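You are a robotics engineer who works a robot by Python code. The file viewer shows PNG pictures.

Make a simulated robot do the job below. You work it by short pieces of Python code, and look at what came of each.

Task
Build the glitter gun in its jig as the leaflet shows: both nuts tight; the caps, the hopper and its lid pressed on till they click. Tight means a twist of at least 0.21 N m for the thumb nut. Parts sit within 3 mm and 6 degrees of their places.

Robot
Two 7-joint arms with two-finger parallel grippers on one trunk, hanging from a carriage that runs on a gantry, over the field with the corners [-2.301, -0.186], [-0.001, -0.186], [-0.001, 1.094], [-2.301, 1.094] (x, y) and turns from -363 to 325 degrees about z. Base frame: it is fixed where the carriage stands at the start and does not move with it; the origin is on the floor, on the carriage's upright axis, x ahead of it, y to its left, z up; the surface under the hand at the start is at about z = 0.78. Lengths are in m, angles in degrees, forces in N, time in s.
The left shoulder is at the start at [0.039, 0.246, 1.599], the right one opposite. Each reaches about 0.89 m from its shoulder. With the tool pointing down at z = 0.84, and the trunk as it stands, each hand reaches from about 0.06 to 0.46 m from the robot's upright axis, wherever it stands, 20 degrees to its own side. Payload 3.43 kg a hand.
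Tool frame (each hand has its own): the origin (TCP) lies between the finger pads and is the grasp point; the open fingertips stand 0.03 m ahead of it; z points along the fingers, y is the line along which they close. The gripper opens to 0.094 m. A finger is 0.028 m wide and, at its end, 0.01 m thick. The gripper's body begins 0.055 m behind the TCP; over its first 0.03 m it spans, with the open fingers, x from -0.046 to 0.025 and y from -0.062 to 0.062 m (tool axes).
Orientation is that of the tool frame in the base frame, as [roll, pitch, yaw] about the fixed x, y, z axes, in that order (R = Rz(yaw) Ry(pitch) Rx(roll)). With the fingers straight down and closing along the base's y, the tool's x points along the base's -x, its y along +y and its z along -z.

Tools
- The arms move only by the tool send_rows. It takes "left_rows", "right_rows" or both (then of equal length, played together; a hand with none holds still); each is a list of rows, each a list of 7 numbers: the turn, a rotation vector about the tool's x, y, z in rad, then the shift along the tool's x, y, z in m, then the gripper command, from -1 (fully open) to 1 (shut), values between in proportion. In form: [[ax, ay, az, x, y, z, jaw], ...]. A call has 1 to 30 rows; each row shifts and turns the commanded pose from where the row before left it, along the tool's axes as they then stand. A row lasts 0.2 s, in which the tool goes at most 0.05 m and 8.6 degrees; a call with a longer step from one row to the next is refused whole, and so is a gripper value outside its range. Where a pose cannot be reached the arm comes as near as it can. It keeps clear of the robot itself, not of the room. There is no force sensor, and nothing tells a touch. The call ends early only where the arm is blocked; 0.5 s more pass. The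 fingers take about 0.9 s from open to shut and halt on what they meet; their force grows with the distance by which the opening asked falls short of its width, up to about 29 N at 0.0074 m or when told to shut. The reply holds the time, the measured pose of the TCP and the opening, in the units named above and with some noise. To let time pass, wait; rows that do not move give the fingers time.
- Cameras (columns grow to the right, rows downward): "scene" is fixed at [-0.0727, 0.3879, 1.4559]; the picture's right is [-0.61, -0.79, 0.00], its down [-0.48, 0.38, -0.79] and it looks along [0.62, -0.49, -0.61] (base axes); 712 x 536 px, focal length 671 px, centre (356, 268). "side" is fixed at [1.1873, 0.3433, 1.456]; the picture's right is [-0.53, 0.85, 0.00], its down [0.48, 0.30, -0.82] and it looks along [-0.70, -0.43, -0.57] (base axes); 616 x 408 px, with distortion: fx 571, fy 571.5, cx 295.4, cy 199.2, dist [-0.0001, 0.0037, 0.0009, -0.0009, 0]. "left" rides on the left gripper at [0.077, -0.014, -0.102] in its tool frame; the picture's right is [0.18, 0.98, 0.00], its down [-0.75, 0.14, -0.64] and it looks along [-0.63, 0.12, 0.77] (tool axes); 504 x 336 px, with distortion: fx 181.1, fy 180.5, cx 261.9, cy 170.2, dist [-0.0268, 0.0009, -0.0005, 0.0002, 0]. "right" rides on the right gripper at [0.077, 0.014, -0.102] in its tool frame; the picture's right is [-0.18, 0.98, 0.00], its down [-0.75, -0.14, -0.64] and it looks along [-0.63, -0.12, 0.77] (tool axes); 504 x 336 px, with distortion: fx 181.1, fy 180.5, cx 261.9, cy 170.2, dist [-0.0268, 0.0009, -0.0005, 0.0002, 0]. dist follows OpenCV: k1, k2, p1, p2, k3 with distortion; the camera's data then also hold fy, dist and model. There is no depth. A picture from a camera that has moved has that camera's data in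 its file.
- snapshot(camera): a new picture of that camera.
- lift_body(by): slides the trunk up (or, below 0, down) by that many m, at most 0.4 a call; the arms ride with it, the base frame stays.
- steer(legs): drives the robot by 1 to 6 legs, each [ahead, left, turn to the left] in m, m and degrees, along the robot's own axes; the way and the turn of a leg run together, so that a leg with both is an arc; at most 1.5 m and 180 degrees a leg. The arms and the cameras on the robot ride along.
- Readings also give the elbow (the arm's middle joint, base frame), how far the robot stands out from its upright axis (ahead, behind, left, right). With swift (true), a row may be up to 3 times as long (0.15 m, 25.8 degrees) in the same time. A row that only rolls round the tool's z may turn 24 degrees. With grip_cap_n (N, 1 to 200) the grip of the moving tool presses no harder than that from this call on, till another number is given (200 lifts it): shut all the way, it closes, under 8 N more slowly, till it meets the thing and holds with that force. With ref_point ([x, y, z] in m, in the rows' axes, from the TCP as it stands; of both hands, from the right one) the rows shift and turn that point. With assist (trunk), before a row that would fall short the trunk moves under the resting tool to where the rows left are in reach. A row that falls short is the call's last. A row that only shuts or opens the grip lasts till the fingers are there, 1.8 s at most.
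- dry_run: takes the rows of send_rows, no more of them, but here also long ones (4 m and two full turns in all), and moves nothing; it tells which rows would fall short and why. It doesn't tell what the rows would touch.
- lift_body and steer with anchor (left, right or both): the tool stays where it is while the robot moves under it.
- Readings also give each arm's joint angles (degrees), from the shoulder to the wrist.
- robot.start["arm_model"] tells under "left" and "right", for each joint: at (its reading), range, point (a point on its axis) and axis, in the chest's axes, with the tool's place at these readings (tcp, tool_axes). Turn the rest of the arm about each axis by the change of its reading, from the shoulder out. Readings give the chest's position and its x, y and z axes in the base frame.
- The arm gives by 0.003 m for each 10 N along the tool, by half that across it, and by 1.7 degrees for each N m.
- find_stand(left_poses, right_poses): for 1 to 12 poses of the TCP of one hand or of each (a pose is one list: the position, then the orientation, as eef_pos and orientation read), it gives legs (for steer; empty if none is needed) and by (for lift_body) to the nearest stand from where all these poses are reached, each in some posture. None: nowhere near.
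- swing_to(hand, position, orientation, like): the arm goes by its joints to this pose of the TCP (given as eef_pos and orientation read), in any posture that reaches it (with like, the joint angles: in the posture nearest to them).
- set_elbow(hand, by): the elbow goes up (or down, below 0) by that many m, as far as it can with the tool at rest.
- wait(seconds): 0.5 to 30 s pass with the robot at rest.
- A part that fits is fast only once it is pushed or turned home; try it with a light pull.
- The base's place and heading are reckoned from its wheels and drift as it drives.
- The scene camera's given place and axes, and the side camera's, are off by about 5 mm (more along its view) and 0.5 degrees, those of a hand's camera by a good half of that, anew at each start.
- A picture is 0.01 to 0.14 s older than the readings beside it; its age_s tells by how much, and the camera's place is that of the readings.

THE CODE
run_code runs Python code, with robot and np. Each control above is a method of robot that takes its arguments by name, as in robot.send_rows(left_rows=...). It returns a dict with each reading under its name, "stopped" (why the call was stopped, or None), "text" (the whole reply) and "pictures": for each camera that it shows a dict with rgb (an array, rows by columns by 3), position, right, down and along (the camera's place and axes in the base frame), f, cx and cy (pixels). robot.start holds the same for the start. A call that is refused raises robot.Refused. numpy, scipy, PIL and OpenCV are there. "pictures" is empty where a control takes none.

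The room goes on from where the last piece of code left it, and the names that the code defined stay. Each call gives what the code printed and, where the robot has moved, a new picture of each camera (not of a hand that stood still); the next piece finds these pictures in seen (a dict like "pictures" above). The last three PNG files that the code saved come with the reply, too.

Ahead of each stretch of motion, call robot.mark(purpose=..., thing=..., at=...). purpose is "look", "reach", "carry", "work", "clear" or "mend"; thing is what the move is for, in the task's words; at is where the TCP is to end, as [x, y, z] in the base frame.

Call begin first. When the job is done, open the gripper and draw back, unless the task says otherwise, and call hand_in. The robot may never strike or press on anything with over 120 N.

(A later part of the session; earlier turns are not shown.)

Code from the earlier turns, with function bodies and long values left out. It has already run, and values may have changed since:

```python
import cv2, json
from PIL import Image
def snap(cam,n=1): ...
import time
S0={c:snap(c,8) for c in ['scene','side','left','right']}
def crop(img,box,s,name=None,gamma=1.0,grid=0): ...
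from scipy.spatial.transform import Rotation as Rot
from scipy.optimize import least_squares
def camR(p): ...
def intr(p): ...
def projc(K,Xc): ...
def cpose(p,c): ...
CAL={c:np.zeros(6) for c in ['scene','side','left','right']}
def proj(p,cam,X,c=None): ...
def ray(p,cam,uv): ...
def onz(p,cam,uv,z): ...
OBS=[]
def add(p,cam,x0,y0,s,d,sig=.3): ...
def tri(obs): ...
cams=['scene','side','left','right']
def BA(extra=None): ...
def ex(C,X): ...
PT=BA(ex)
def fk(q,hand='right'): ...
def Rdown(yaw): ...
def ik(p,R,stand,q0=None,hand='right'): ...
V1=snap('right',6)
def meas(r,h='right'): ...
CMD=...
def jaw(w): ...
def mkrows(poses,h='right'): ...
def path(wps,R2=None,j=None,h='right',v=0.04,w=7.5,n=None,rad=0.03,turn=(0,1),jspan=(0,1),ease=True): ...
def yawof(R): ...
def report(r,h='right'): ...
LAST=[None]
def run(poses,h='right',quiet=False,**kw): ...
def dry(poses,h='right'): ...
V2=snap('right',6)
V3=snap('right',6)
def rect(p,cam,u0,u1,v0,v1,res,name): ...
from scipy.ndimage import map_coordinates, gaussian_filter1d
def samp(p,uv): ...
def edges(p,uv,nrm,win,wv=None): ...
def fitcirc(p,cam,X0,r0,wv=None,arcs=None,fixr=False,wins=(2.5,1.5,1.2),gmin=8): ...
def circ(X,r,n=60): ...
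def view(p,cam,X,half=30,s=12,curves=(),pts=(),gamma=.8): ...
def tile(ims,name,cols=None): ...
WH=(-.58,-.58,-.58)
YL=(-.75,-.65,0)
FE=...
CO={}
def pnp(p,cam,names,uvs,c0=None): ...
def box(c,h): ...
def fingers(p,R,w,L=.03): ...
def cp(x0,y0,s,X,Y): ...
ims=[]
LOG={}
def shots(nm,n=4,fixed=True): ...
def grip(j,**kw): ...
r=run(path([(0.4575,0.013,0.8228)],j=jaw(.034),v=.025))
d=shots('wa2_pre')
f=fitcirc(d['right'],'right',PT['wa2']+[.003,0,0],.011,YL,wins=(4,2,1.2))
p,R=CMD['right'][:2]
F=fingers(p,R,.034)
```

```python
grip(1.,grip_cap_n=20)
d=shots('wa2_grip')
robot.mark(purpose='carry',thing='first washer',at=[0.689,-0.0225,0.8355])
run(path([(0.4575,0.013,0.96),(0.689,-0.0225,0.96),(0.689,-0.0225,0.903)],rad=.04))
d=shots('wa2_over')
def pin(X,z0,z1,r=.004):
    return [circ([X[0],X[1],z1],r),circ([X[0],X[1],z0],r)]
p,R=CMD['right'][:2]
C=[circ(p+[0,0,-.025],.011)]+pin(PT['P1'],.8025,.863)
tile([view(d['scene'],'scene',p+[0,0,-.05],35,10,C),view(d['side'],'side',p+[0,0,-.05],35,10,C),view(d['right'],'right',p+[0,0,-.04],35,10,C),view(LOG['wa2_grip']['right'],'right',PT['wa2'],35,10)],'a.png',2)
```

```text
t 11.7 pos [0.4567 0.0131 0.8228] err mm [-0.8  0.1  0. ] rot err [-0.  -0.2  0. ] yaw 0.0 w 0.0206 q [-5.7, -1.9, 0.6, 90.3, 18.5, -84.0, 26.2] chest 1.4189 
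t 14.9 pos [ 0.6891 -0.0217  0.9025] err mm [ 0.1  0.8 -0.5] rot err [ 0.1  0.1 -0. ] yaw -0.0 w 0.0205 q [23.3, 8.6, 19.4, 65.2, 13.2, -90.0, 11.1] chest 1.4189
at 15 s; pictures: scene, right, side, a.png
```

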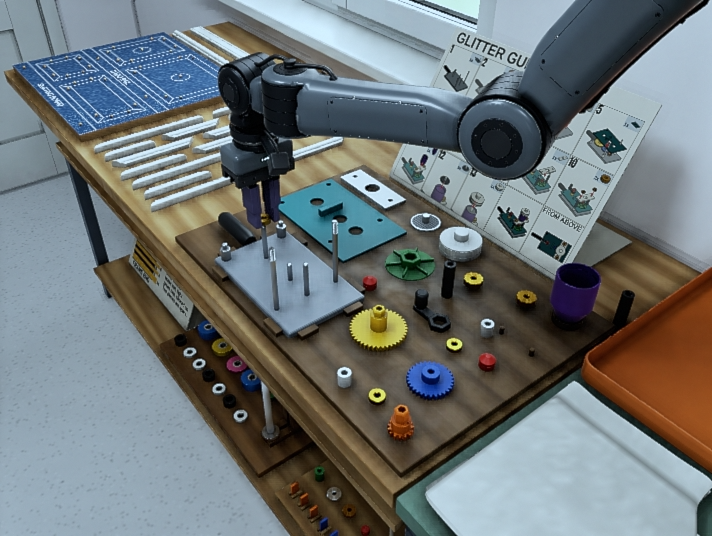

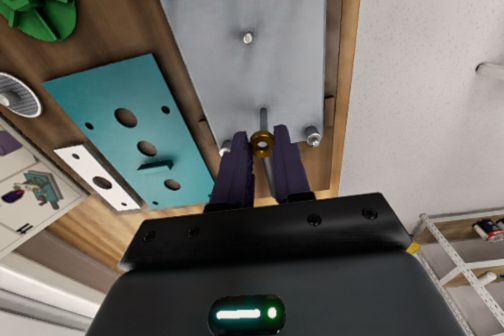

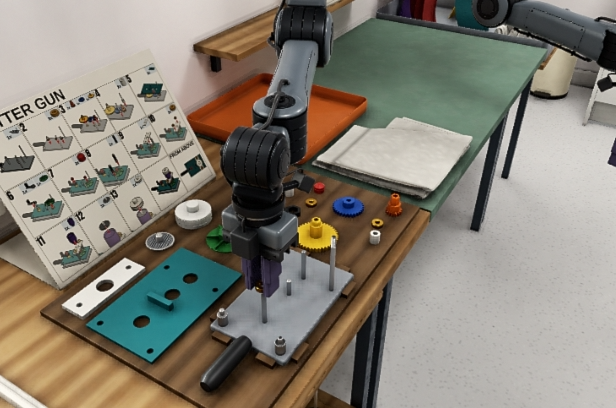

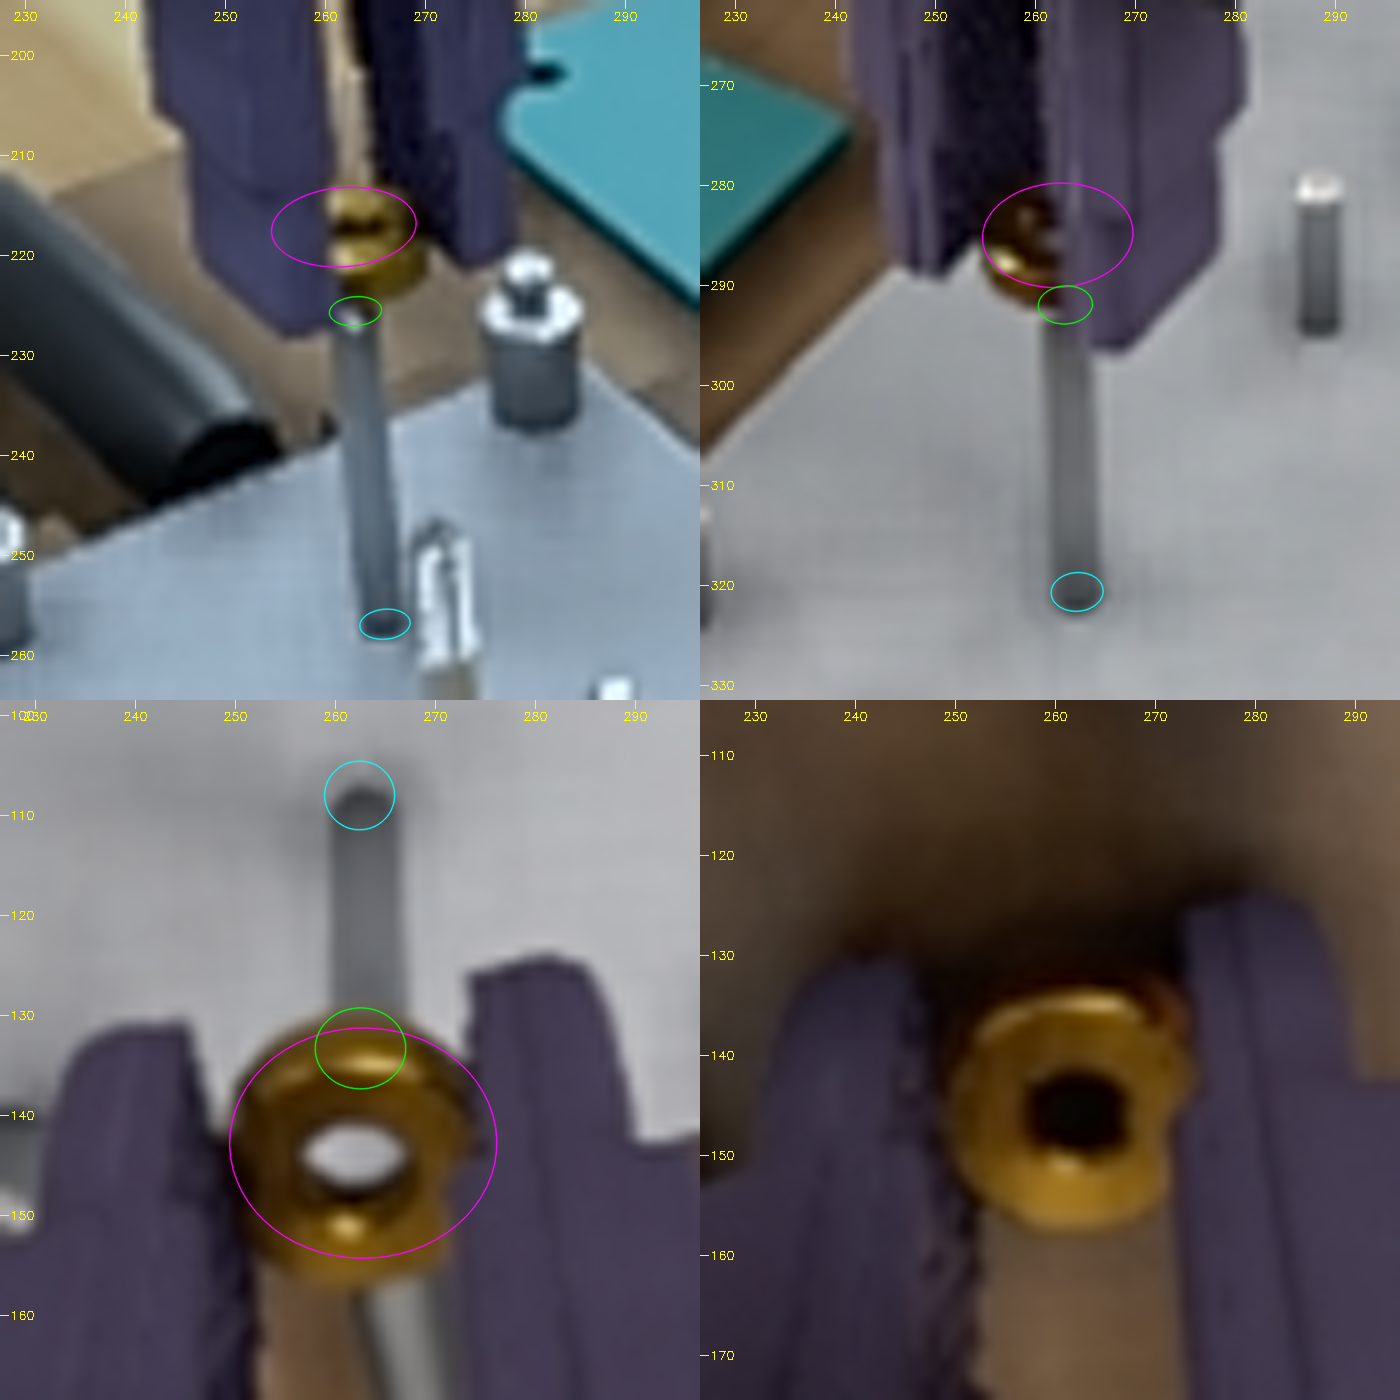

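```python
TC=np.array([[-.1830,.9831,0],[-.7532,-.1402,-.6427],[-.6318,-.1176,.7661]]).T
u,s,vt=np.linalg.svd(TC);TC=u@vt; TP=np.array([.0768,.0142,-.1015])
def settool(pic,p,R):
    if 'raw' not in pic: pic['raw']={k:pic[k] for k in['position','right','down','along']}
    pic['tp'],pic['tR']=np.array(p,float),np.array(R)
    Rc=R@TC; pic['position']=p+R@TP; pic['right'],pic['down'],pic['along']=Rc.T
def eul(o): return Rot.from_euler('xyz',o,degrees=True).as_matrix()
settool(V1,np.array([0.5281,-0.0326,1.0935]),eul([-179.9,0,-134.6]))
settool(V2,np.array([0.4558,0.0120,1.0702]),eul([-179.9,0.1,179.95]))
settool(V3,np.array([0.4567,0.0115,0.8899]),eul([-179.9,0.1,180]))
for k,d in LOG.items(): settool(d['right'],*meas(d['r']))
def pinline(p,cam,X,z0,z1,r=.004):
    z=np.linspace(z0,z1,9); A=np.c_[np.full(9,X[0]),np.full(9,X[1]),z]
    uv=proj(p,cam,A); t=uv[-1]-uv[0]; L=np.linalg.norm(t); t/=L; n=np.array([t[1],-t[0]])
    R,c=cpose(p,CAL[cam]); v=A[4]-c; side=np.cross(v,[0,0,1]); side/=np.linalg.norm(side)
    hw=abs((proj(p,cam,A+side*r)-uv)@n)
    s=np.arange(-2.2,2.21,.05); off=np.arange(-3,3.01,.05)
    ss=np.arange(-12,12.01,.1)
    I=samp(p,uv[:,None,:]+(ss[None,:,None]*(hw/hw.mean())[:,None,None])*n).mean(0).mean(-1)
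    g=abs(gaussian_filter1d(I,3,order=1)); h=hw.mean()
    sc=np.sqrt(np.interp(off-h,ss,g)*np.interp(off+h,ss,g)); o=off[sc.argmax()]
    e=[]
    for sg in(-1,1):
        m=abs(ss-(o+sg*h))<.9; w=g[m]**6; e.append((ss[m]*w).sum()/w.sum())
    o=np.mean(e); return dict(uv=uv[4]+o*n,n=n,z=z[4],r=r*(e[1]-e[0])/2/h,off=o,q=sc.max()*10)
for pn,(p,cam) in dict(sc=(S0['scene'],'scene'),sd=(S0['side'],'side')).items():
    for k,z0,z1 in [('P1',.812,.852),('P2',.808,.822),('P3',.81,.85),('Rm',.81,.845),('Rp',.81,.86)]:
        f=pinline(p,cam,PT[k],z0,z1); print(pn,k,round(f['off'],2),round(f['r']*1e3,2),round(f['q']))
hp=LOG['wa2_over']['right']
f=pinline(hp,'right',PT['P1'],.815,.845); print(f)
im=crop(hp['rgbf'],(40,0,340,215),5,None,.8,10)
for k,v in PT.items():
    u=(proj(hp,'right',v)[0]-[40,0]+.5)*5
    if abs(u).max()<3000: cv2.circle(im,tuple(int(a) for a in u),2,(255,0,255),-1)
Image.fromarray(im).save('a.png')
```

```text
sc P1 0.26 3.8 34
sc P2 0.11 3.78 59
sc P3 0.16 3.78 70
sc Rm 0.01 3.75 36
sc Rp -0.1 3.76 53
sd P1 -0.13 3.83 44
sd P2 -0.2 3.53 31
sd P3 -0.16 3.95 29
sd Rm -0.17 4.4 9
sd Rp 0.37 3.23 12
{'uv': array([263.1699, 117.227 ]), 'n': array([0.9999, 0.0121]), 'z': np.float64(0.83), 'r': np.float64(0.003746704798452221), 'off': np.float64(1.9593191376748866), 'q': np.float64(34.04431904783347)}
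at 15 s; pictures: a.png
```

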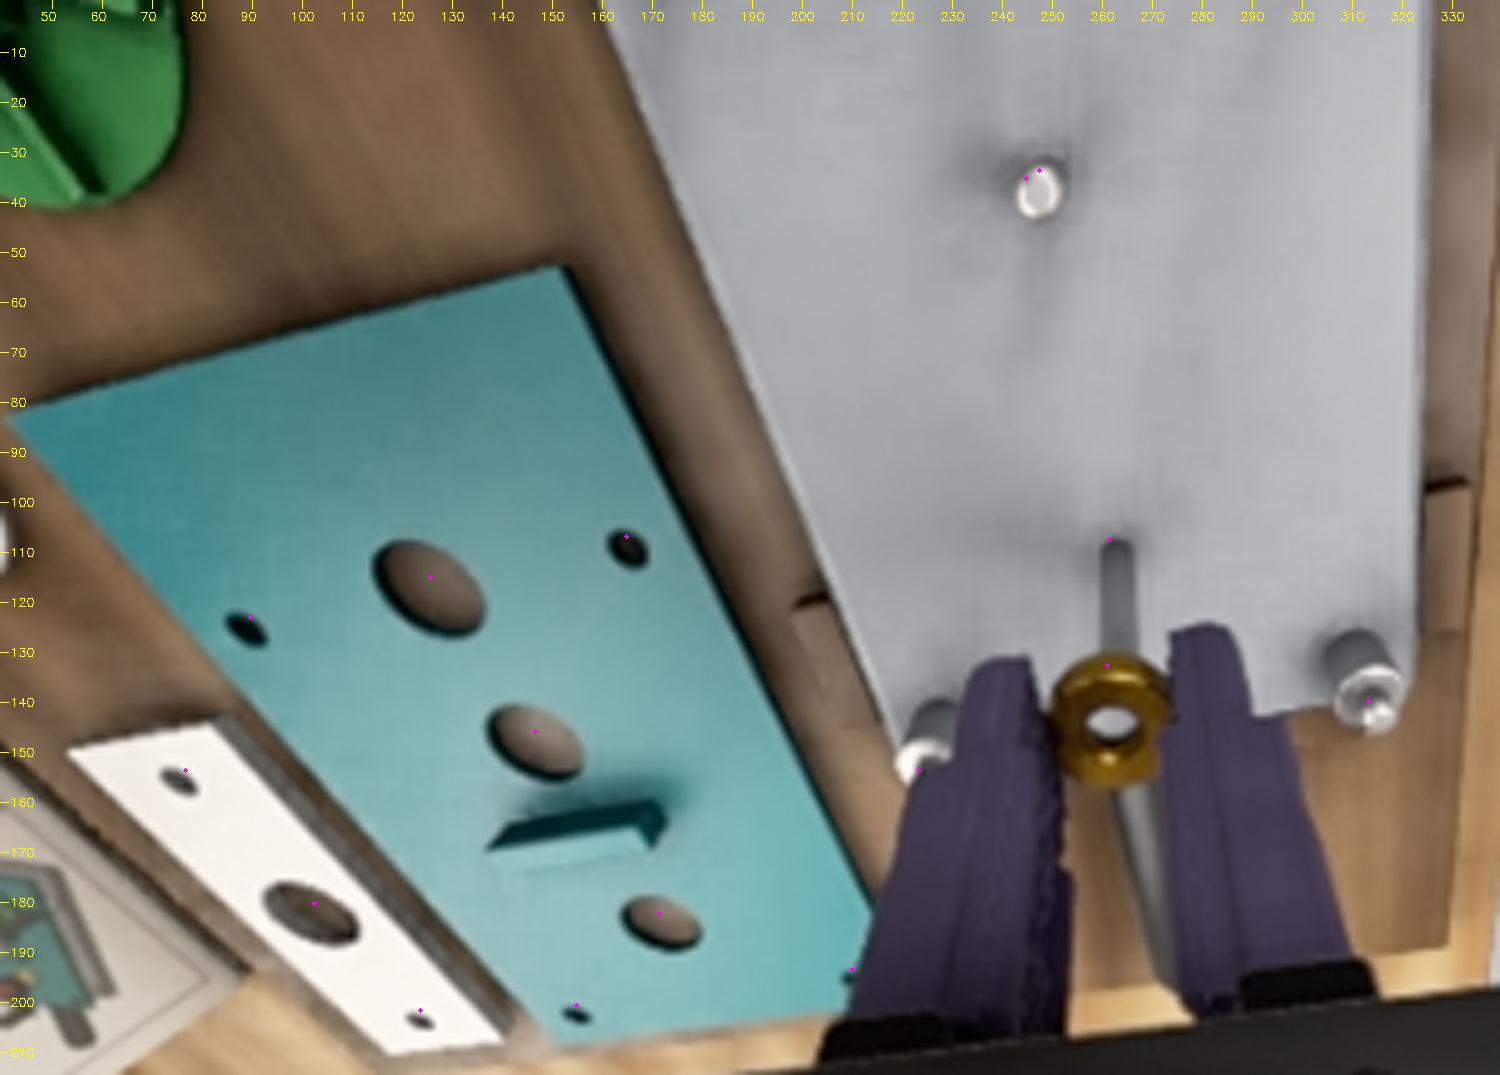

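```python
PICS=dict(sc=(S0['scene'],'scene'),sd=(S0['side'],'side'),r0=(S0['right'],'right'),l0=(S0['left'],'left'),V1=(V1,'right'),V2=(V2,'right'),V3=(V3,'right'),wa2_pre=(LOG['wa2_pre']['right'],'right'),wa2_over=(hp,'right'))
settool(S0['right'],np.array([0.4061,-0.3458,1.0941]),eul([-179.9,.1,-180]))
OB={}  # (pic,name)->(uv,sigma)
for p,cam,k,uv,sg in OBS:
    pn=[a for a,(q,c) in PICS.items() if q is p][0]; OB[pn,k]=(uv,.4)
for (pn,k),f in CO.items():
    pn='sc' if pn=='sc0' else pn
    if (pn,k) in[('sc','cD'),('sd','nut2')]: continue
    OB[pn,k]=(f['uv'],.13 if FE[k][0]>.006 and k[:3]!='nut' else .2)
def man(pn,x0,y0,s,d,sg=.4):
    for k,v in d.items(): OB[pn,k]=(np.array(cp(x0,y0,s,*v)),sg)
man('V1',70,0,5,dict(green=(516,101),yel=(1009,122),sieve=(158,123),P3=(917,532),P2=(860,592),Rm=(766,497),Rp=(1038,672),P1=(773,746),Qp=(842,808)))
man('V3',120,0,5,dict(yel=(343,712),green=(82,987)))
man('wa2_over',40,0,5,dict(P2=(1038,194),Qp=(1378,717)),.3)
OB['wa2_pre','wa2']=(fitcirc(PICS['wa2_pre'][0],'right',PT['wa2']+[.005,0,0],.011,YL,wins=(4,2,1.2))['uv'],.15)
LN={}
for pn in['sc','sd']:
    for k,z0,z1 in [('P1',.812,.852),('P2',.808,.822),('P3',.81,.85),('Rm',.81,.845),('Rp',.81,.86)]:
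        f=pinline(*PICS[pn],PT[k],z0,z1)
        if f['q']>25: LN[pn,k]=f
LN['wa2_over','P1']=pinline(hp,'right',PT['P1'],.815,.845)
NU={}; SIGN={'V2':3,'l0':1.5}; DRIFT=np.zeros(3)
def cpose(p,c):
    R=camR(p) if 'R_' not in p or p['R_'][0] is not p['right'] else p['R_'][1]
    p['R_']=(p['right'],R)
    R,t=R@Rot.from_rotvec(c[:3]).as_matrix(), p['position']+R@c[3:6]
    n=p.get('nu')
    if n is not None:
        Rn=Rot.from_rotvec(n[:3]).as_matrix(); o=p.get('tp',p['position']); R=Rn@R; t=o+Rn@(t-o)+n[3:]
    return R,t
def BA2(verbose=True):
    global DRIFT
    names=sorted(PT); ix={n:i for i,n in enumerate(names)}
    hp_=[pn for pn,(p,c) in PICS.items() if c in('right','left')]
    by={pn:[(k,v) for (a,k),v in OB.items() if a==pn and k in ix] for pn in PICS}
    pk={pn:(np.array([ix[k] for k,v in by[pn]],int),np.array([v[0] for k,v in by[pn]]).reshape(-1,2),np.array([v[1] for k,v in by[pn]])) for pn in PICS}
    n0=27+6*len(hp_); X00=np.array([PT[n] for n in names])
    def f(x):
        C={c:x[6*i:6*i+6] for i,c in enumerate(cams)}; dr=x[24:27]; X=x[n0:].reshape(-1,3); D=dict(zip(names,X)); r=[];r2=[]
        Rd=Rot.from_rotvec([0,0,dr[2]]).as_matrix()
        for i,pn in enumerate(hp_): PICS[pn][0]['nu']=x[27+6*i:33+6*i]
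        for pn,(p,cam) in PICS.items():
            I,U,S=pk[pn]
            if len(I): r.append(((proj(p,cam,X[I],C[cam])-U)/S[:,None]).ravel())
        for (pn,k),l in LN.items():
            p,cam=PICS[pn]; r2.append([(proj(p,cam,[*D[k+'b'][:2],l['z']],C[cam])[0]-l['uv'])@l['n']/.12])
        for pn,(p,cam) in PICS.items():
            if pn in('r0','l0'):
                n=p['nu']; o=p.get('tp',p['position']); r2.append(np.r_[(n[:3]-[0,0,dr[2]])/.0012,(n[3:]-(Rd@o-o+[dr[0],dr[1],0]))/.0004]/SIGN.get(pn,1))
            elif cam=='right': r2.append(np.r_[p['nu'][:3]/.001,p['nu'][3:]/.0003]/SIGN.get(pn,1))
        for c in cams: r2.append(C[c]/((1.2 if c in('scene','side') else .6)*np.array([.006,.006,.006,.004,.004,.007])))
        r2.append(dr/[.004,.004,.006]); r2.append((X-X00).ravel()/.05)
        for grp in (['cA','cB','cC','cD','H1','H2','H3'],['P1b','P2b','P3b','Rmb','Rpb'],['wa1','wa2','wa3'],['wh1','wh2'],['nut1','nut2'],['b1','b2','b3'],['Rm','Rp'],['Qm','Qp']):
            z=np.array([D[g][2] for g in grp]); r2.append((z-z.mean())/.0001)
        for g in ['P1','P2','P3','Rm','Rp']: r2.append((D[g]-D[g+'b'])[:2]/.0001)
        r2+=EXTRA(C,D)
        return np.concatenate(r+r2)
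    x0=np.r_[np.concatenate([CAL[c] for c in cams]),DRIFT,np.concatenate([PICS[pn][0].get('nu',np.zeros(6)) for pn in hp_]),X00.ravel()]
    s=least_squares(f,x0,loss='soft_l1',f_scale=1.5,x_scale=.001,max_nfev=25); f(s.x)
    for i,c in enumerate(cams): CAL[c]=s.x[6*i:6*i+6].copy()
    DRIFT=s.x[24:27].copy(); PT.update(zip(names,s.x[n0:].reshape(-1,3).copy()))
    lab=[(pn,k) for pn in PICS for k,v in by[pn]]; res=s.fun[:2*len(lab)].reshape(-1,2)
    sd=np.sqrt(np.diag(np.linalg.inv(s.jac.T@s.jac)))
    if verbose:
        print('rms',np.sqrt((res**2).mean()),[(l,r.round(1)) for l,r in zip(lab,res) if abs(r).max()>2.8],'lines',s.fun[2*len(lab):2*len(lab)+len(LN)].round(1))
        print('hand-eye deg',np.degrees(CAL['right'][:3]),'mm',CAL['right'][3:]*1e3,'sd',np.degrees(sd[18:21]),sd[21:24]*1e3,'drift',DRIFT)
        for pn in hp_: n=PICS[pn][0]['nu']; print(' ',pn,np.degrees(n[:3]).round(2),(n[3:]*1e3).round(2))
        print('P1 sd',sd[n0+3*ix['P1']:n0+3*ix['P1']+3]*1e3)
EXTRA=lambda C,D:[]
t0=time.time();BA2();print(time.time()-t0)
def autoc(pn,ks):
    p,cam=PICS[pn];s_=''
    for k in ks:
        r0,wv=FE[k]; f=fitcirc(p,cam,PT[k],r0,wv,wins=(2,1.5,1.2))
        if f and f['inl']>.75 and abs(f['r']-r0)<.0012:
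            OB[pn,k]=(f['uv'],.13 if r0>.006 else .2); s_+=' %s(%.1f %.1f r%.1f)'%(k,*((f['X']-PT[k])[:2]*1e3),f['r']*1e3)
    print(pn,s_)
autoc('wa2_over',['H1','H2','H3','cB','cC','cD','b1','b2','b3']); autoc('V1',['cA','cB','b1']); autoc('wa2_pre',['wa1','wh2']); autoc('V3',['wh1','wa1'])
BA2()
for k in ['P1','P2','P3','Rm','Rp','Qm','Qp','P1b','wa2','wa1','wa3','H1']: print(k,PT[k])
```

```text
rms 0.6820099700630406 [(('r0', 'crk'), array([3. , 2.2])), (('r0', 'Rm'), array([4.5, 1.9]))] lines [-0.6 -0.3 -0.2  0.1  0.1  0.  -0.1  0.1  0.1]
hand-eye deg [-0.016   0.19   -0.1084] mm [-0.9269  0.0467 -1.3159] sd [0.0896 0.0792 0.0795] [0.7648 1.374  1.6717] drift [ 0.0018 -0.      0.0002]
  r0 [-0.01  0.05  0.01] [1.92 0.08 0.08]
  l0 [-0.03 -0.01  0.01] [ 1.79  0.14 -0.01]
  V1 [0.02 0.01 0.03] [ 0.01 -0.02 -0.18]
  V2 [-0.08 -0.11  0.04] [ 0.36  0.04 -0.1 ]
  V3 [ 0.   -0.01 -0.03] [-0.29  0.31  0.09]
  wa2_pre [-0. -0. -0.] [ 0.09 -0.1   0.06]
  wa2_over [-0.01 -0.    0.01] [ 0.11 -0.17 -0.02]
P1 sd [0.7059 0.7344 2.1392]
7.614145994186401
wa2_over  H1(-0.7 0.3 r12.6) H2(-0.4 -0.0 r12.7) H3(-0.4 -0.0 r12.8) cB(-0.6 -0.2 r4.4) cC(-0.4 -0.1 r4.7) cD(-0.4 -0.2 r4.7) b1(-0.6 0.2 r4.4) b2(-0.6 -0.2 r14.1) b3(-0.6 -0.2 r4.6)
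V1  cA(0.5 -0.2 r4.2) cB(0.3 -0.2 r4.2) b1(0.2 0.3 r4.3)
wa2_pre  wh2(-0.5 0.3 r9.1)
V3  wh1(-0.1 0.1 r9.1) wa1(0.0 0.1 r10.9)
rms 0.6704448617276461 [(('r0', 'crk'), array([3. , 2.2])), (('r0', 'Rm'), array([4.5, 2. ]))] lines [-0.4 -0.1 -0.2  0.1  0.1 -0.1  0.3  0.1 -0.1]
hand-eye deg [-0.0034  0.2155 -0.1091] mm [-0.8285  0.1972 -1.2739] sd [0.0766 0.0761 0.0769] [0.721  1.3504 1.6508] drift [ 0.0018  0.0005 -0.0003]
  r0 [-0.01  0.06 -0.02] [1.67 0.35 0.05]
  l0 [-0.03 -0.01 -0.02] [ 1.78  0.35 -0.01]
  V1 [0.02 0.02 0.01] [ 0.01 -0.01 -0.16]
  V2 [-0.08 -0.11  0.01] [ 0.16  0.07 -0.03]
  V3 [-0.   -0.   -0.03] [-0.52  0.38  0.3 ]
  wa2_pre [0.   0.01 0.01] [ 0.33 -0.17 -0.16]
  wa2_over [-0.01 -0.03  0.03] [ 0.04 -0.14  0.03]
P1 sd [0.6917 0.6999 2.1325]
P1 [ 0.6891 -0.0208  0.8657]
P2 [ 0.6196 -0.0211  0.8345]
P3 [ 0.5744 -0.0211  0.8624]
Rm [ 0.5745 -0.074   0.9147]
Rp [0.5742 0.0319 0.9147]
Qm [ 0.7252 -0.0733  0.8335]
Qp [0.7249 0.0309 0.8335]
P1b [ 0.6892 -0.0208  0.8056]
wa2 [0.4576 0.0133 0.8008]
wa1 [ 0.3695 -0.1266  0.8008]
wa3 [0.3621 0.016  0.8008]
H1 [ 0.7851 -0.186   0.7991]
at 15 s; pictures: none, as the robot has not moved
```

```python
EXTRA=lambda C,D:[[(D['wa2'][2]-.7985)/.0005]]
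BA2()
for k in ['P1','P2','P3','Rm','Rp','Qm','Qp','P1b','wa2','wa1','wa3','H1']: print(k,PT[k])
def toolpose(p):
    n=p.get('nu',np.zeros(6)); return p['tp']+n[3:],Rot.from_rotvec(n[:3]).as_matrix()@p['tR']
g=LOG['wa2_grip']['right']; g['nu']=PICS['wa2_pre'][0]['nu'].copy()
tp,tR=toolpose(g)
f=fitcirc(g,'right',PT['wa2'],.011,YL,arcs=[(-50,50),(130,215)],fixr=True,wins=(2,1.2)); print('grip outer',f['X'],tR.T@(f['X']-tp),f['inl'])
f2=fitcirc(g,'right',PT['wa2'],.0047,(.75,.65,0),wins=(2,1.2)); print('grip hole',f2['X'],f2['r'],tR.T@(f2['X']-tp))
Xt=tR.T@((f['X']+f2['X'])/2-tp)
tp,tR=toolpose(hp); W=tp+tR@Xt; print('washer',W,'pin',PT['P1'],'cmd',CMD['right'][0])
C=[circ(W,.011),circ(W-[0,0,.007],.011),circ(W,.0045),circ(W-[0,0,.007],.0045)]+pin(PT['P1'],PT['P1b'][2],PT['P1'][2]-.001,.00375)
d=LOG['wa2_over']
tile([view(d['scene'],'scene',W-[0,0,.008],18,16,C),view(d['side'],'side',W-[0,0,.008],18,16,C),view(hp,'right',W-[0,0,.018],29,10,C)],'a.png')
```

```text
rms 0.6720455562632345 [(('r0', 'crk'), array([3. , 2.2])), (('r0', 'Rm'), array([4.5, 2. ]))] lines [-0.5 -0.1 -0.2  0.1  0.1 -0.   0.3  0.1 -0.1]
hand-eye deg [-0.      0.2119 -0.1037] mm [-0.8252 -1.0776  0.3022] sd [0.0765 0.0759 0.0766] [0.7229 0.6434 0.7289] drift [ 0.0016  0.0003 -0.0003]
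  r0 [-0.01  0.05 -0.02] [1.58 0.24 0.06]
  l0 [-0.03 -0.   -0.02] [ 1.65  0.24 -0.06]
  V1 [0.02 0.02 0.01] [ 0.01 -0.03 -0.15]
  V2 [-0.08 -0.11  0.01] [0.14 0.09 0.  ]
  V3 [ 0.   -0.   -0.03] [-0.54  0.39  0.27]
  wa2_pre [0.   0.01 0.01] [ 0.29 -0.16 -0.19]
  wa2_over [-0.01 -0.03  0.03] [ 0.07 -0.14  0.03]
P1 sd [0.6893 0.7003 0.8136]
P1 [ 0.6892 -0.0209  0.8636]
P2 [ 0.6196 -0.0211  0.8324]
P3 [ 0.5745 -0.0211  0.8603]
Rm [ 0.5745 -0.074   0.9126]
Rp [0.5742 0.0319 0.9126]
Qm [ 0.7253 -0.0733  0.8314]
Qp [0.725  0.0309 0.8314]
P1b [ 0.6892 -0.0208  0.8035]
wa2 [0.4576 0.0133 0.7986]
wa1 [ 0.3695 -0.1267  0.7987]
wa3 [0.3621 0.016  0.7986]
H1 [ 0.7852 -0.186   0.797 ]
grip outer [0.4573 0.0124 0.7986] [-0.0002 -0.0005  0.024 ] 0.8297872340425532
grip hole [0.4573 0.0127 0.7986] 0.00447986254404503 [-0.0002 -0.0002  0.024 ]
washer [ 0.6894 -0.0222  0.8785] pin [ 0.6892 -0.0209  0.8636] cmd [ 0.689  -0.0225  0.903 ]
at 15 s; pictures: a.png
```

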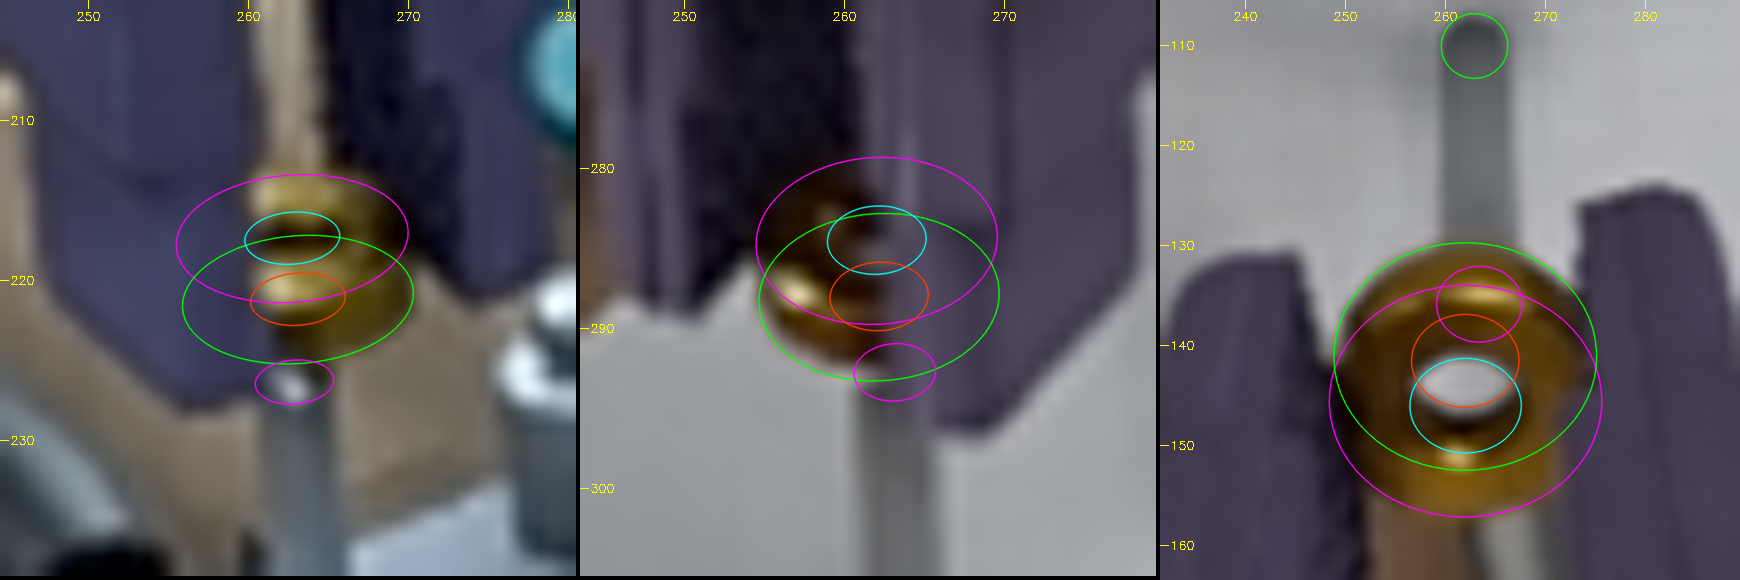

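```python
c=CMD['right'][0]+[-.0002,.0013,0]
run(path([c-[0,0,.004]],n=1)+[(c-[0,0,z],CMD['right'][1],1.) for z in(.008,.012,.017,.024)])
d=shots('wa2_in')
def shots(nm,n=4,fixed=True):
    d={'right':snap('right',n)}
    if fixed: d['scene']=snap('scene',n); d['side']=snap('side',n)
    d['cmd']=[np.array(CMD['right'][0]),np.array(CMD['right'][1]),CMD['right'][2]]
    d['r']={k:v for k,v in LAST[0].items() if k!='pictures'}
    settool(d['right'],*meas(d['r'])); LOG[nm]=d; return d
settool(d['right'],*meas(d['r']))
def show3(d,X,C=(),name='a.png',h=(22,22,36)):
    tile([view(d['scene'],'scene',X,h[0],int(290/h[0]),C),view(d['side'],'side',X,h[1],int(290/h[1]),C),view(d['right'],'right',X,h[2],int(290/h[2]),C)],name)
tp,tR=toolpose(d['right']); W=tp+tR@Xt
show3(d,W,[circ(W,.011)])
```

```text
t 16.2 pos [ 0.6879 -0.0216  0.8805] err mm [-0.9 -0.4  1.5] rot err [0.2 0.  0.1] yaw 0.1 w 0.0205 q [24.0, 8.2, 20.2, 60.7, 12.7, -85.8, 11.0] chest 1.4189
at 16 s; pictures: scene, right, side, a.png
```

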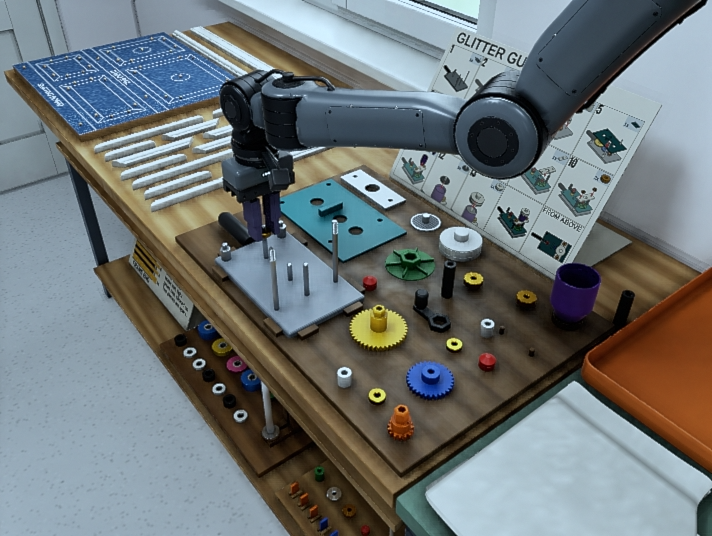

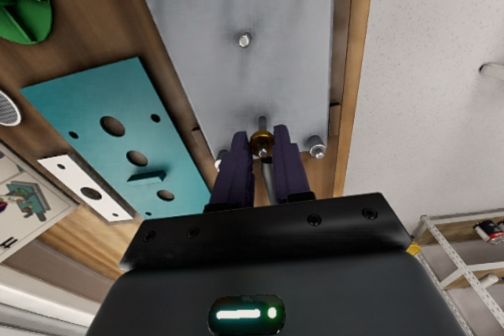

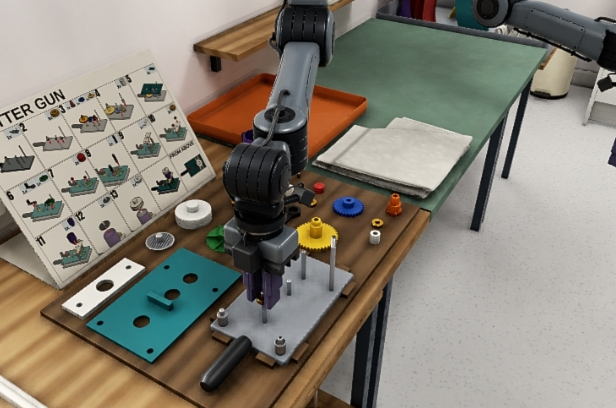

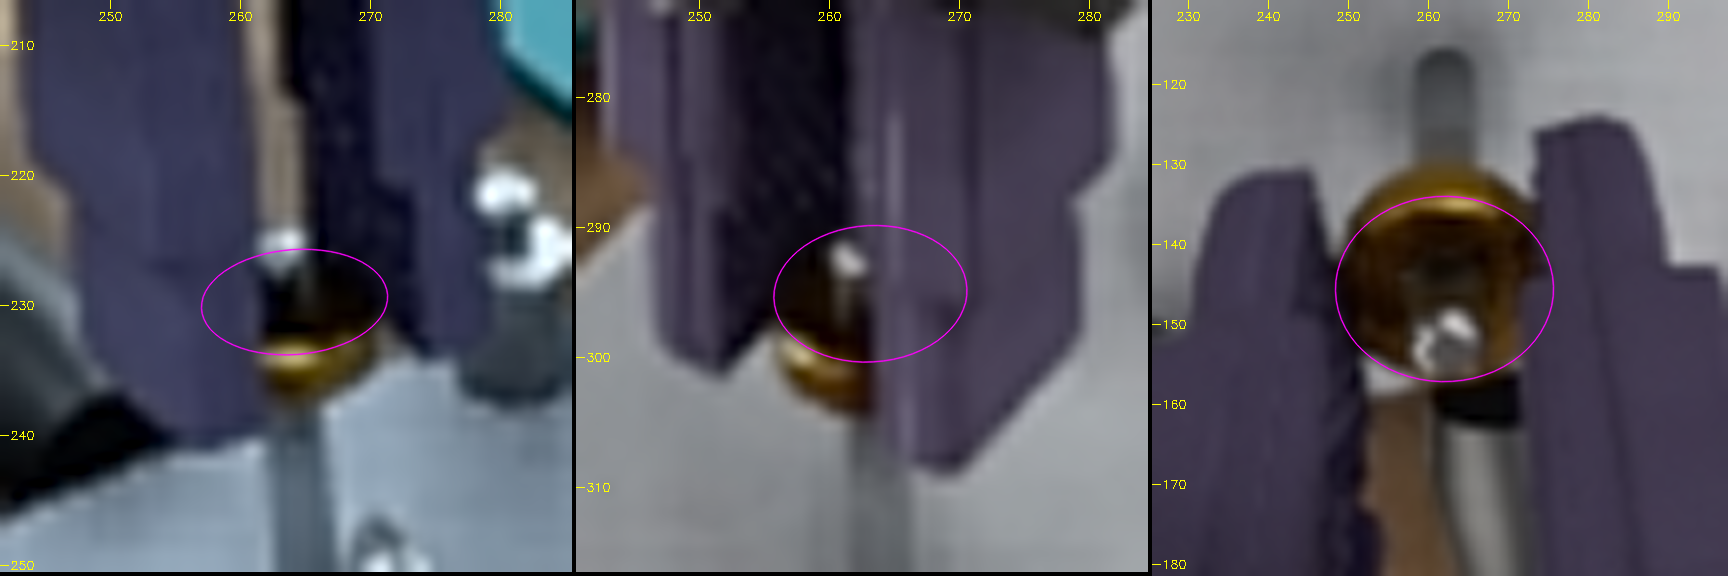

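```python
STATIC=set(FE)-{'wa2'}
def localize(p,ks=None,lines=(),extra=(),verbose=True,sp=.0006,sr=.0012):
    p['nu']=np.zeros(6)
    for it in range(2):
        ob=[]
        for k in (STATIC if ks is None else ks):
            R,t=cpose(p,CAL['right']); Xc=(PT[k]-t)@R
            if Xc[2]<.05 or np.hypot(*Xc[:2])/Xc[2]>1.7: continue
            r0,wv=FE[k]; f=fitcirc(p,'right',PT[k],r0,wv,wins=(2.2,1.5,1.2) if it==0 else (1.3,1.2),gmin=12)
            if f and f['inl']>.8 and abs(f['r']-r0)<.0009: ob.append((k,f['uv'],.15 if r0>.006 else .22))
        ln=[(k,pinline(p,'right',PT[k],z0,z1,.00375)) for k,z0,z1 in lines]
        def fn(n):
            p['nu']=n
            r=[(proj(p,'right',PT[k])[0]-uv)/s for k,uv,s in ob]+[[(proj(p,'right',[*PT[k][:2],l['z']])[0]-l['uv'])@l['n']/.12] for k,l in ln]+[(proj(p,'right',X)[0]-uv)/s for X,uv,s in extra]
            return np.concatenate(r+[n[:3]/sr,n[3:]/sp])
        s=least_squares(fn,p['nu'],loss='soft_l1',x_scale=.001); fn(s.x)
    p['ob']=ob;p['ln']=ln
    if verbose: print('loc',[k for k,_,_ in ob],'res %.2f'%np.sqrt((s.fun[:-6]**2).mean() if len(s.fun)>6 else 0),'nu deg',np.degrees(s.x[:3]).round(2),'mm',(s.x[3:]*1e3).round(2),'tcp',toolpose(p)[0])
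    return toolpose(p)
FE.update(H1=(.0126,FE['H1'][1]),H2=(.0126,FE['H1'][1]),H3=(.0126,FE['H1'][1]),b2=(.014,FE['b2'][1]),wa1=(.011,YL),wa3=(.011,YL),wh1=(.0092,WH),wh2=(.0092,WH),nut1=(.0146,YL),nut2=(.0146,YL))
localize(LOG['wa2_in']['right'],lines=[('P1',.812,.83)],sp=.002)
robot.mark(purpose='carry',thing='first washer',at=[0.6892,-0.021,0.8345])
c=CMD['right'][0].copy(); c[0]+=.0004; c[2]=.8345
run(path([c],v=.02))
d=shots('wa2_down'); localize(d['right'],sp=.002)
tp,tR=toolpose(d['right']); W=tp+tR@Xt; print(W)
show3(d,W,[circ(W,.011),circ(PT['P1b'],.011)])
```

```text
loc ['H1', 'H3', 'H2', 'b3', 'cC', 'cB', 'b2', 'cD', 'b1'] res 0.33 nu deg [-0.01 -0.08 -0.01] mm [ 1.32  0.71 -1.14] tcp [ 0.6892 -0.0209  0.8794]
t 17.2 pos [ 0.6896 -0.0215  0.8345] err mm [ 0.4 -0.3  0. ] rot err [0.1 0.1 0.1] yaw 0.1 w 0.0205 q [26.9, 8.6, 21.8, 49.4, 11.1, -77.2, 11.3] chest 1.4189 
loc ['H3', 'H2', 'b3', 'cC', 'b2', 'cD', 'b1'] res 0.27 nu deg [ 0.01 -0.01 -0.  ] mm [ 0.12  0.47 -0.18] tcp [ 0.6897 -0.021   0.8343]
[ 0.6899 -0.0214  0.8103]
at 17 s; pictures: scene, right, side, a.png
```

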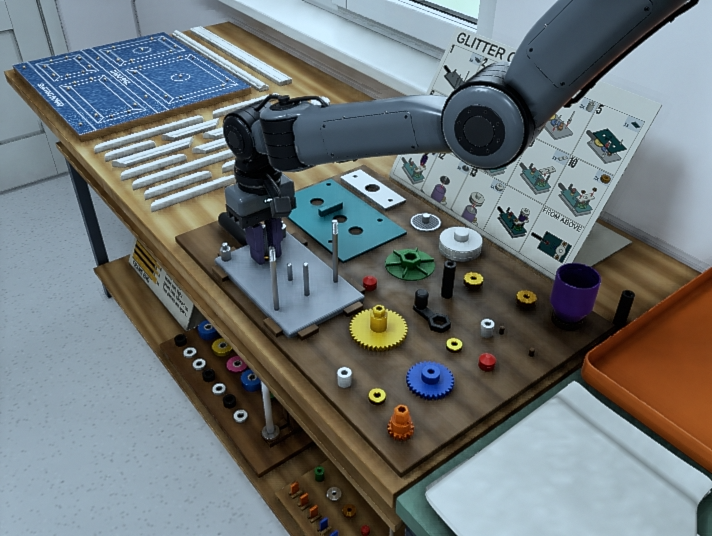

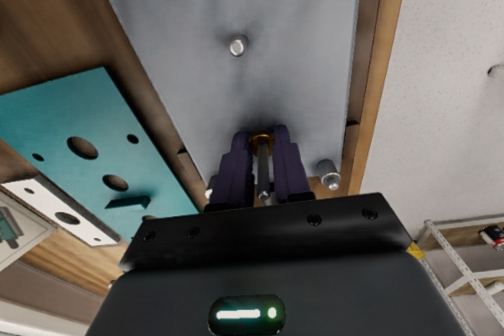

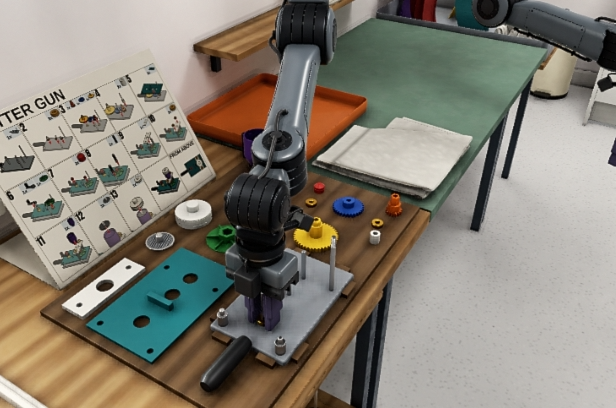

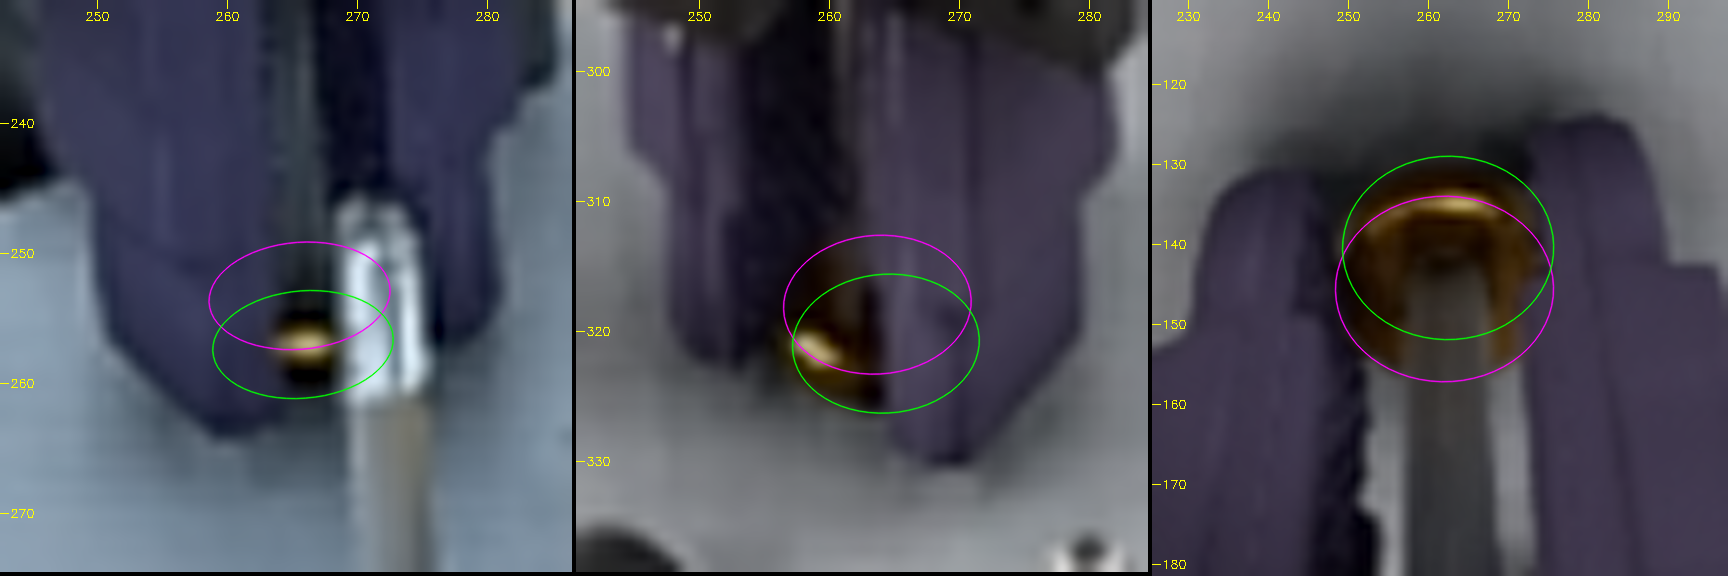

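```python
OFF=np.array([.0003,.0003,0])   # true TCP minus commanded, in free air
def shots(nm,n=4,fixed=True,free=True):
    d={'right':snap('right',n)}
    if fixed: d['scene']=snap('scene',n); d['side']=snap('side',n)
    d['cmd']=[np.array(CMD['right'][0]),np.array(CMD['right'][1]),CMD['right'][2]]
    d['r']={k:v for k,v in LAST[0].items() if k!='pictures'}
    p,R=meas(d['r'])
    if free: p=.25*p+.75*(d['cmd'][0]+OFF)
    settool(d['right'],p,R); LOG[nm]=d; return d
def here(dz=0): return CMD['right'][0]+[0,0,dz]
def at(X,z): return np.array([X[0]-OFF[0],X[1]-OFF[1],z])
robot.mark(purpose='clear',thing='first washer',at=[*here(.1)])
grip(jaw(.034))
g_=at(PT['wa3'],.8228)
robot.mark(purpose='reach',thing='second washer',at=list(g_))
run(path([at(PT['P1'],.96),at(PT['wa3'],.96),g_],rad=.04))
d=shots('wa3_pre'); localize(d['right'])
f=fitcirc(d['right'],'right',PT['wa3'],.011,YL); tp,tR=toolpose(d['right']); print(f['X'],tR.T@(f['X']-tp))
show3(d,PT['wa3'],[circ(PT['wa3'],.011)])
tile([view(d['scene'],'scene',PT['P1b'],22,14),view(d['side'],'side',PT['P1b'],22,14)],'b.png')
```

```text
t 18.0 pos [ 0.6895 -0.0215  0.8344] err mm [ 0.3 -0.3 -0.1] rot err [0.1 0.  0.1] yaw 0.1 w 0.0342 q [26.8, 8.5, 21.8, 49.4, 11.2, -77.1, 11.3] chest 1.4189 
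t 22.2 pos [0.3611 0.0154 0.8225] err mm [-0.7 -0.3 -0.3] rot err [0.1 0.1 0.1] yaw 0.1 w 0.0342 q [-15.7, 0.7, -12.7, 99.1, 22.6, -83.1, 35.4] chest 1.4183 
loc ['wa3', 'wh1'] res 0.20 nu deg [ 0.03  0.   -0.02] mm [-0.46 -1.34 -1.53] tcp [0.3614 0.0145 0.8212]
[0.3621 0.0161 0.7986] [-0.0007  0.0015  0.0226]
at 22 s; pictures: scene, right, side, a.png, b.png
```

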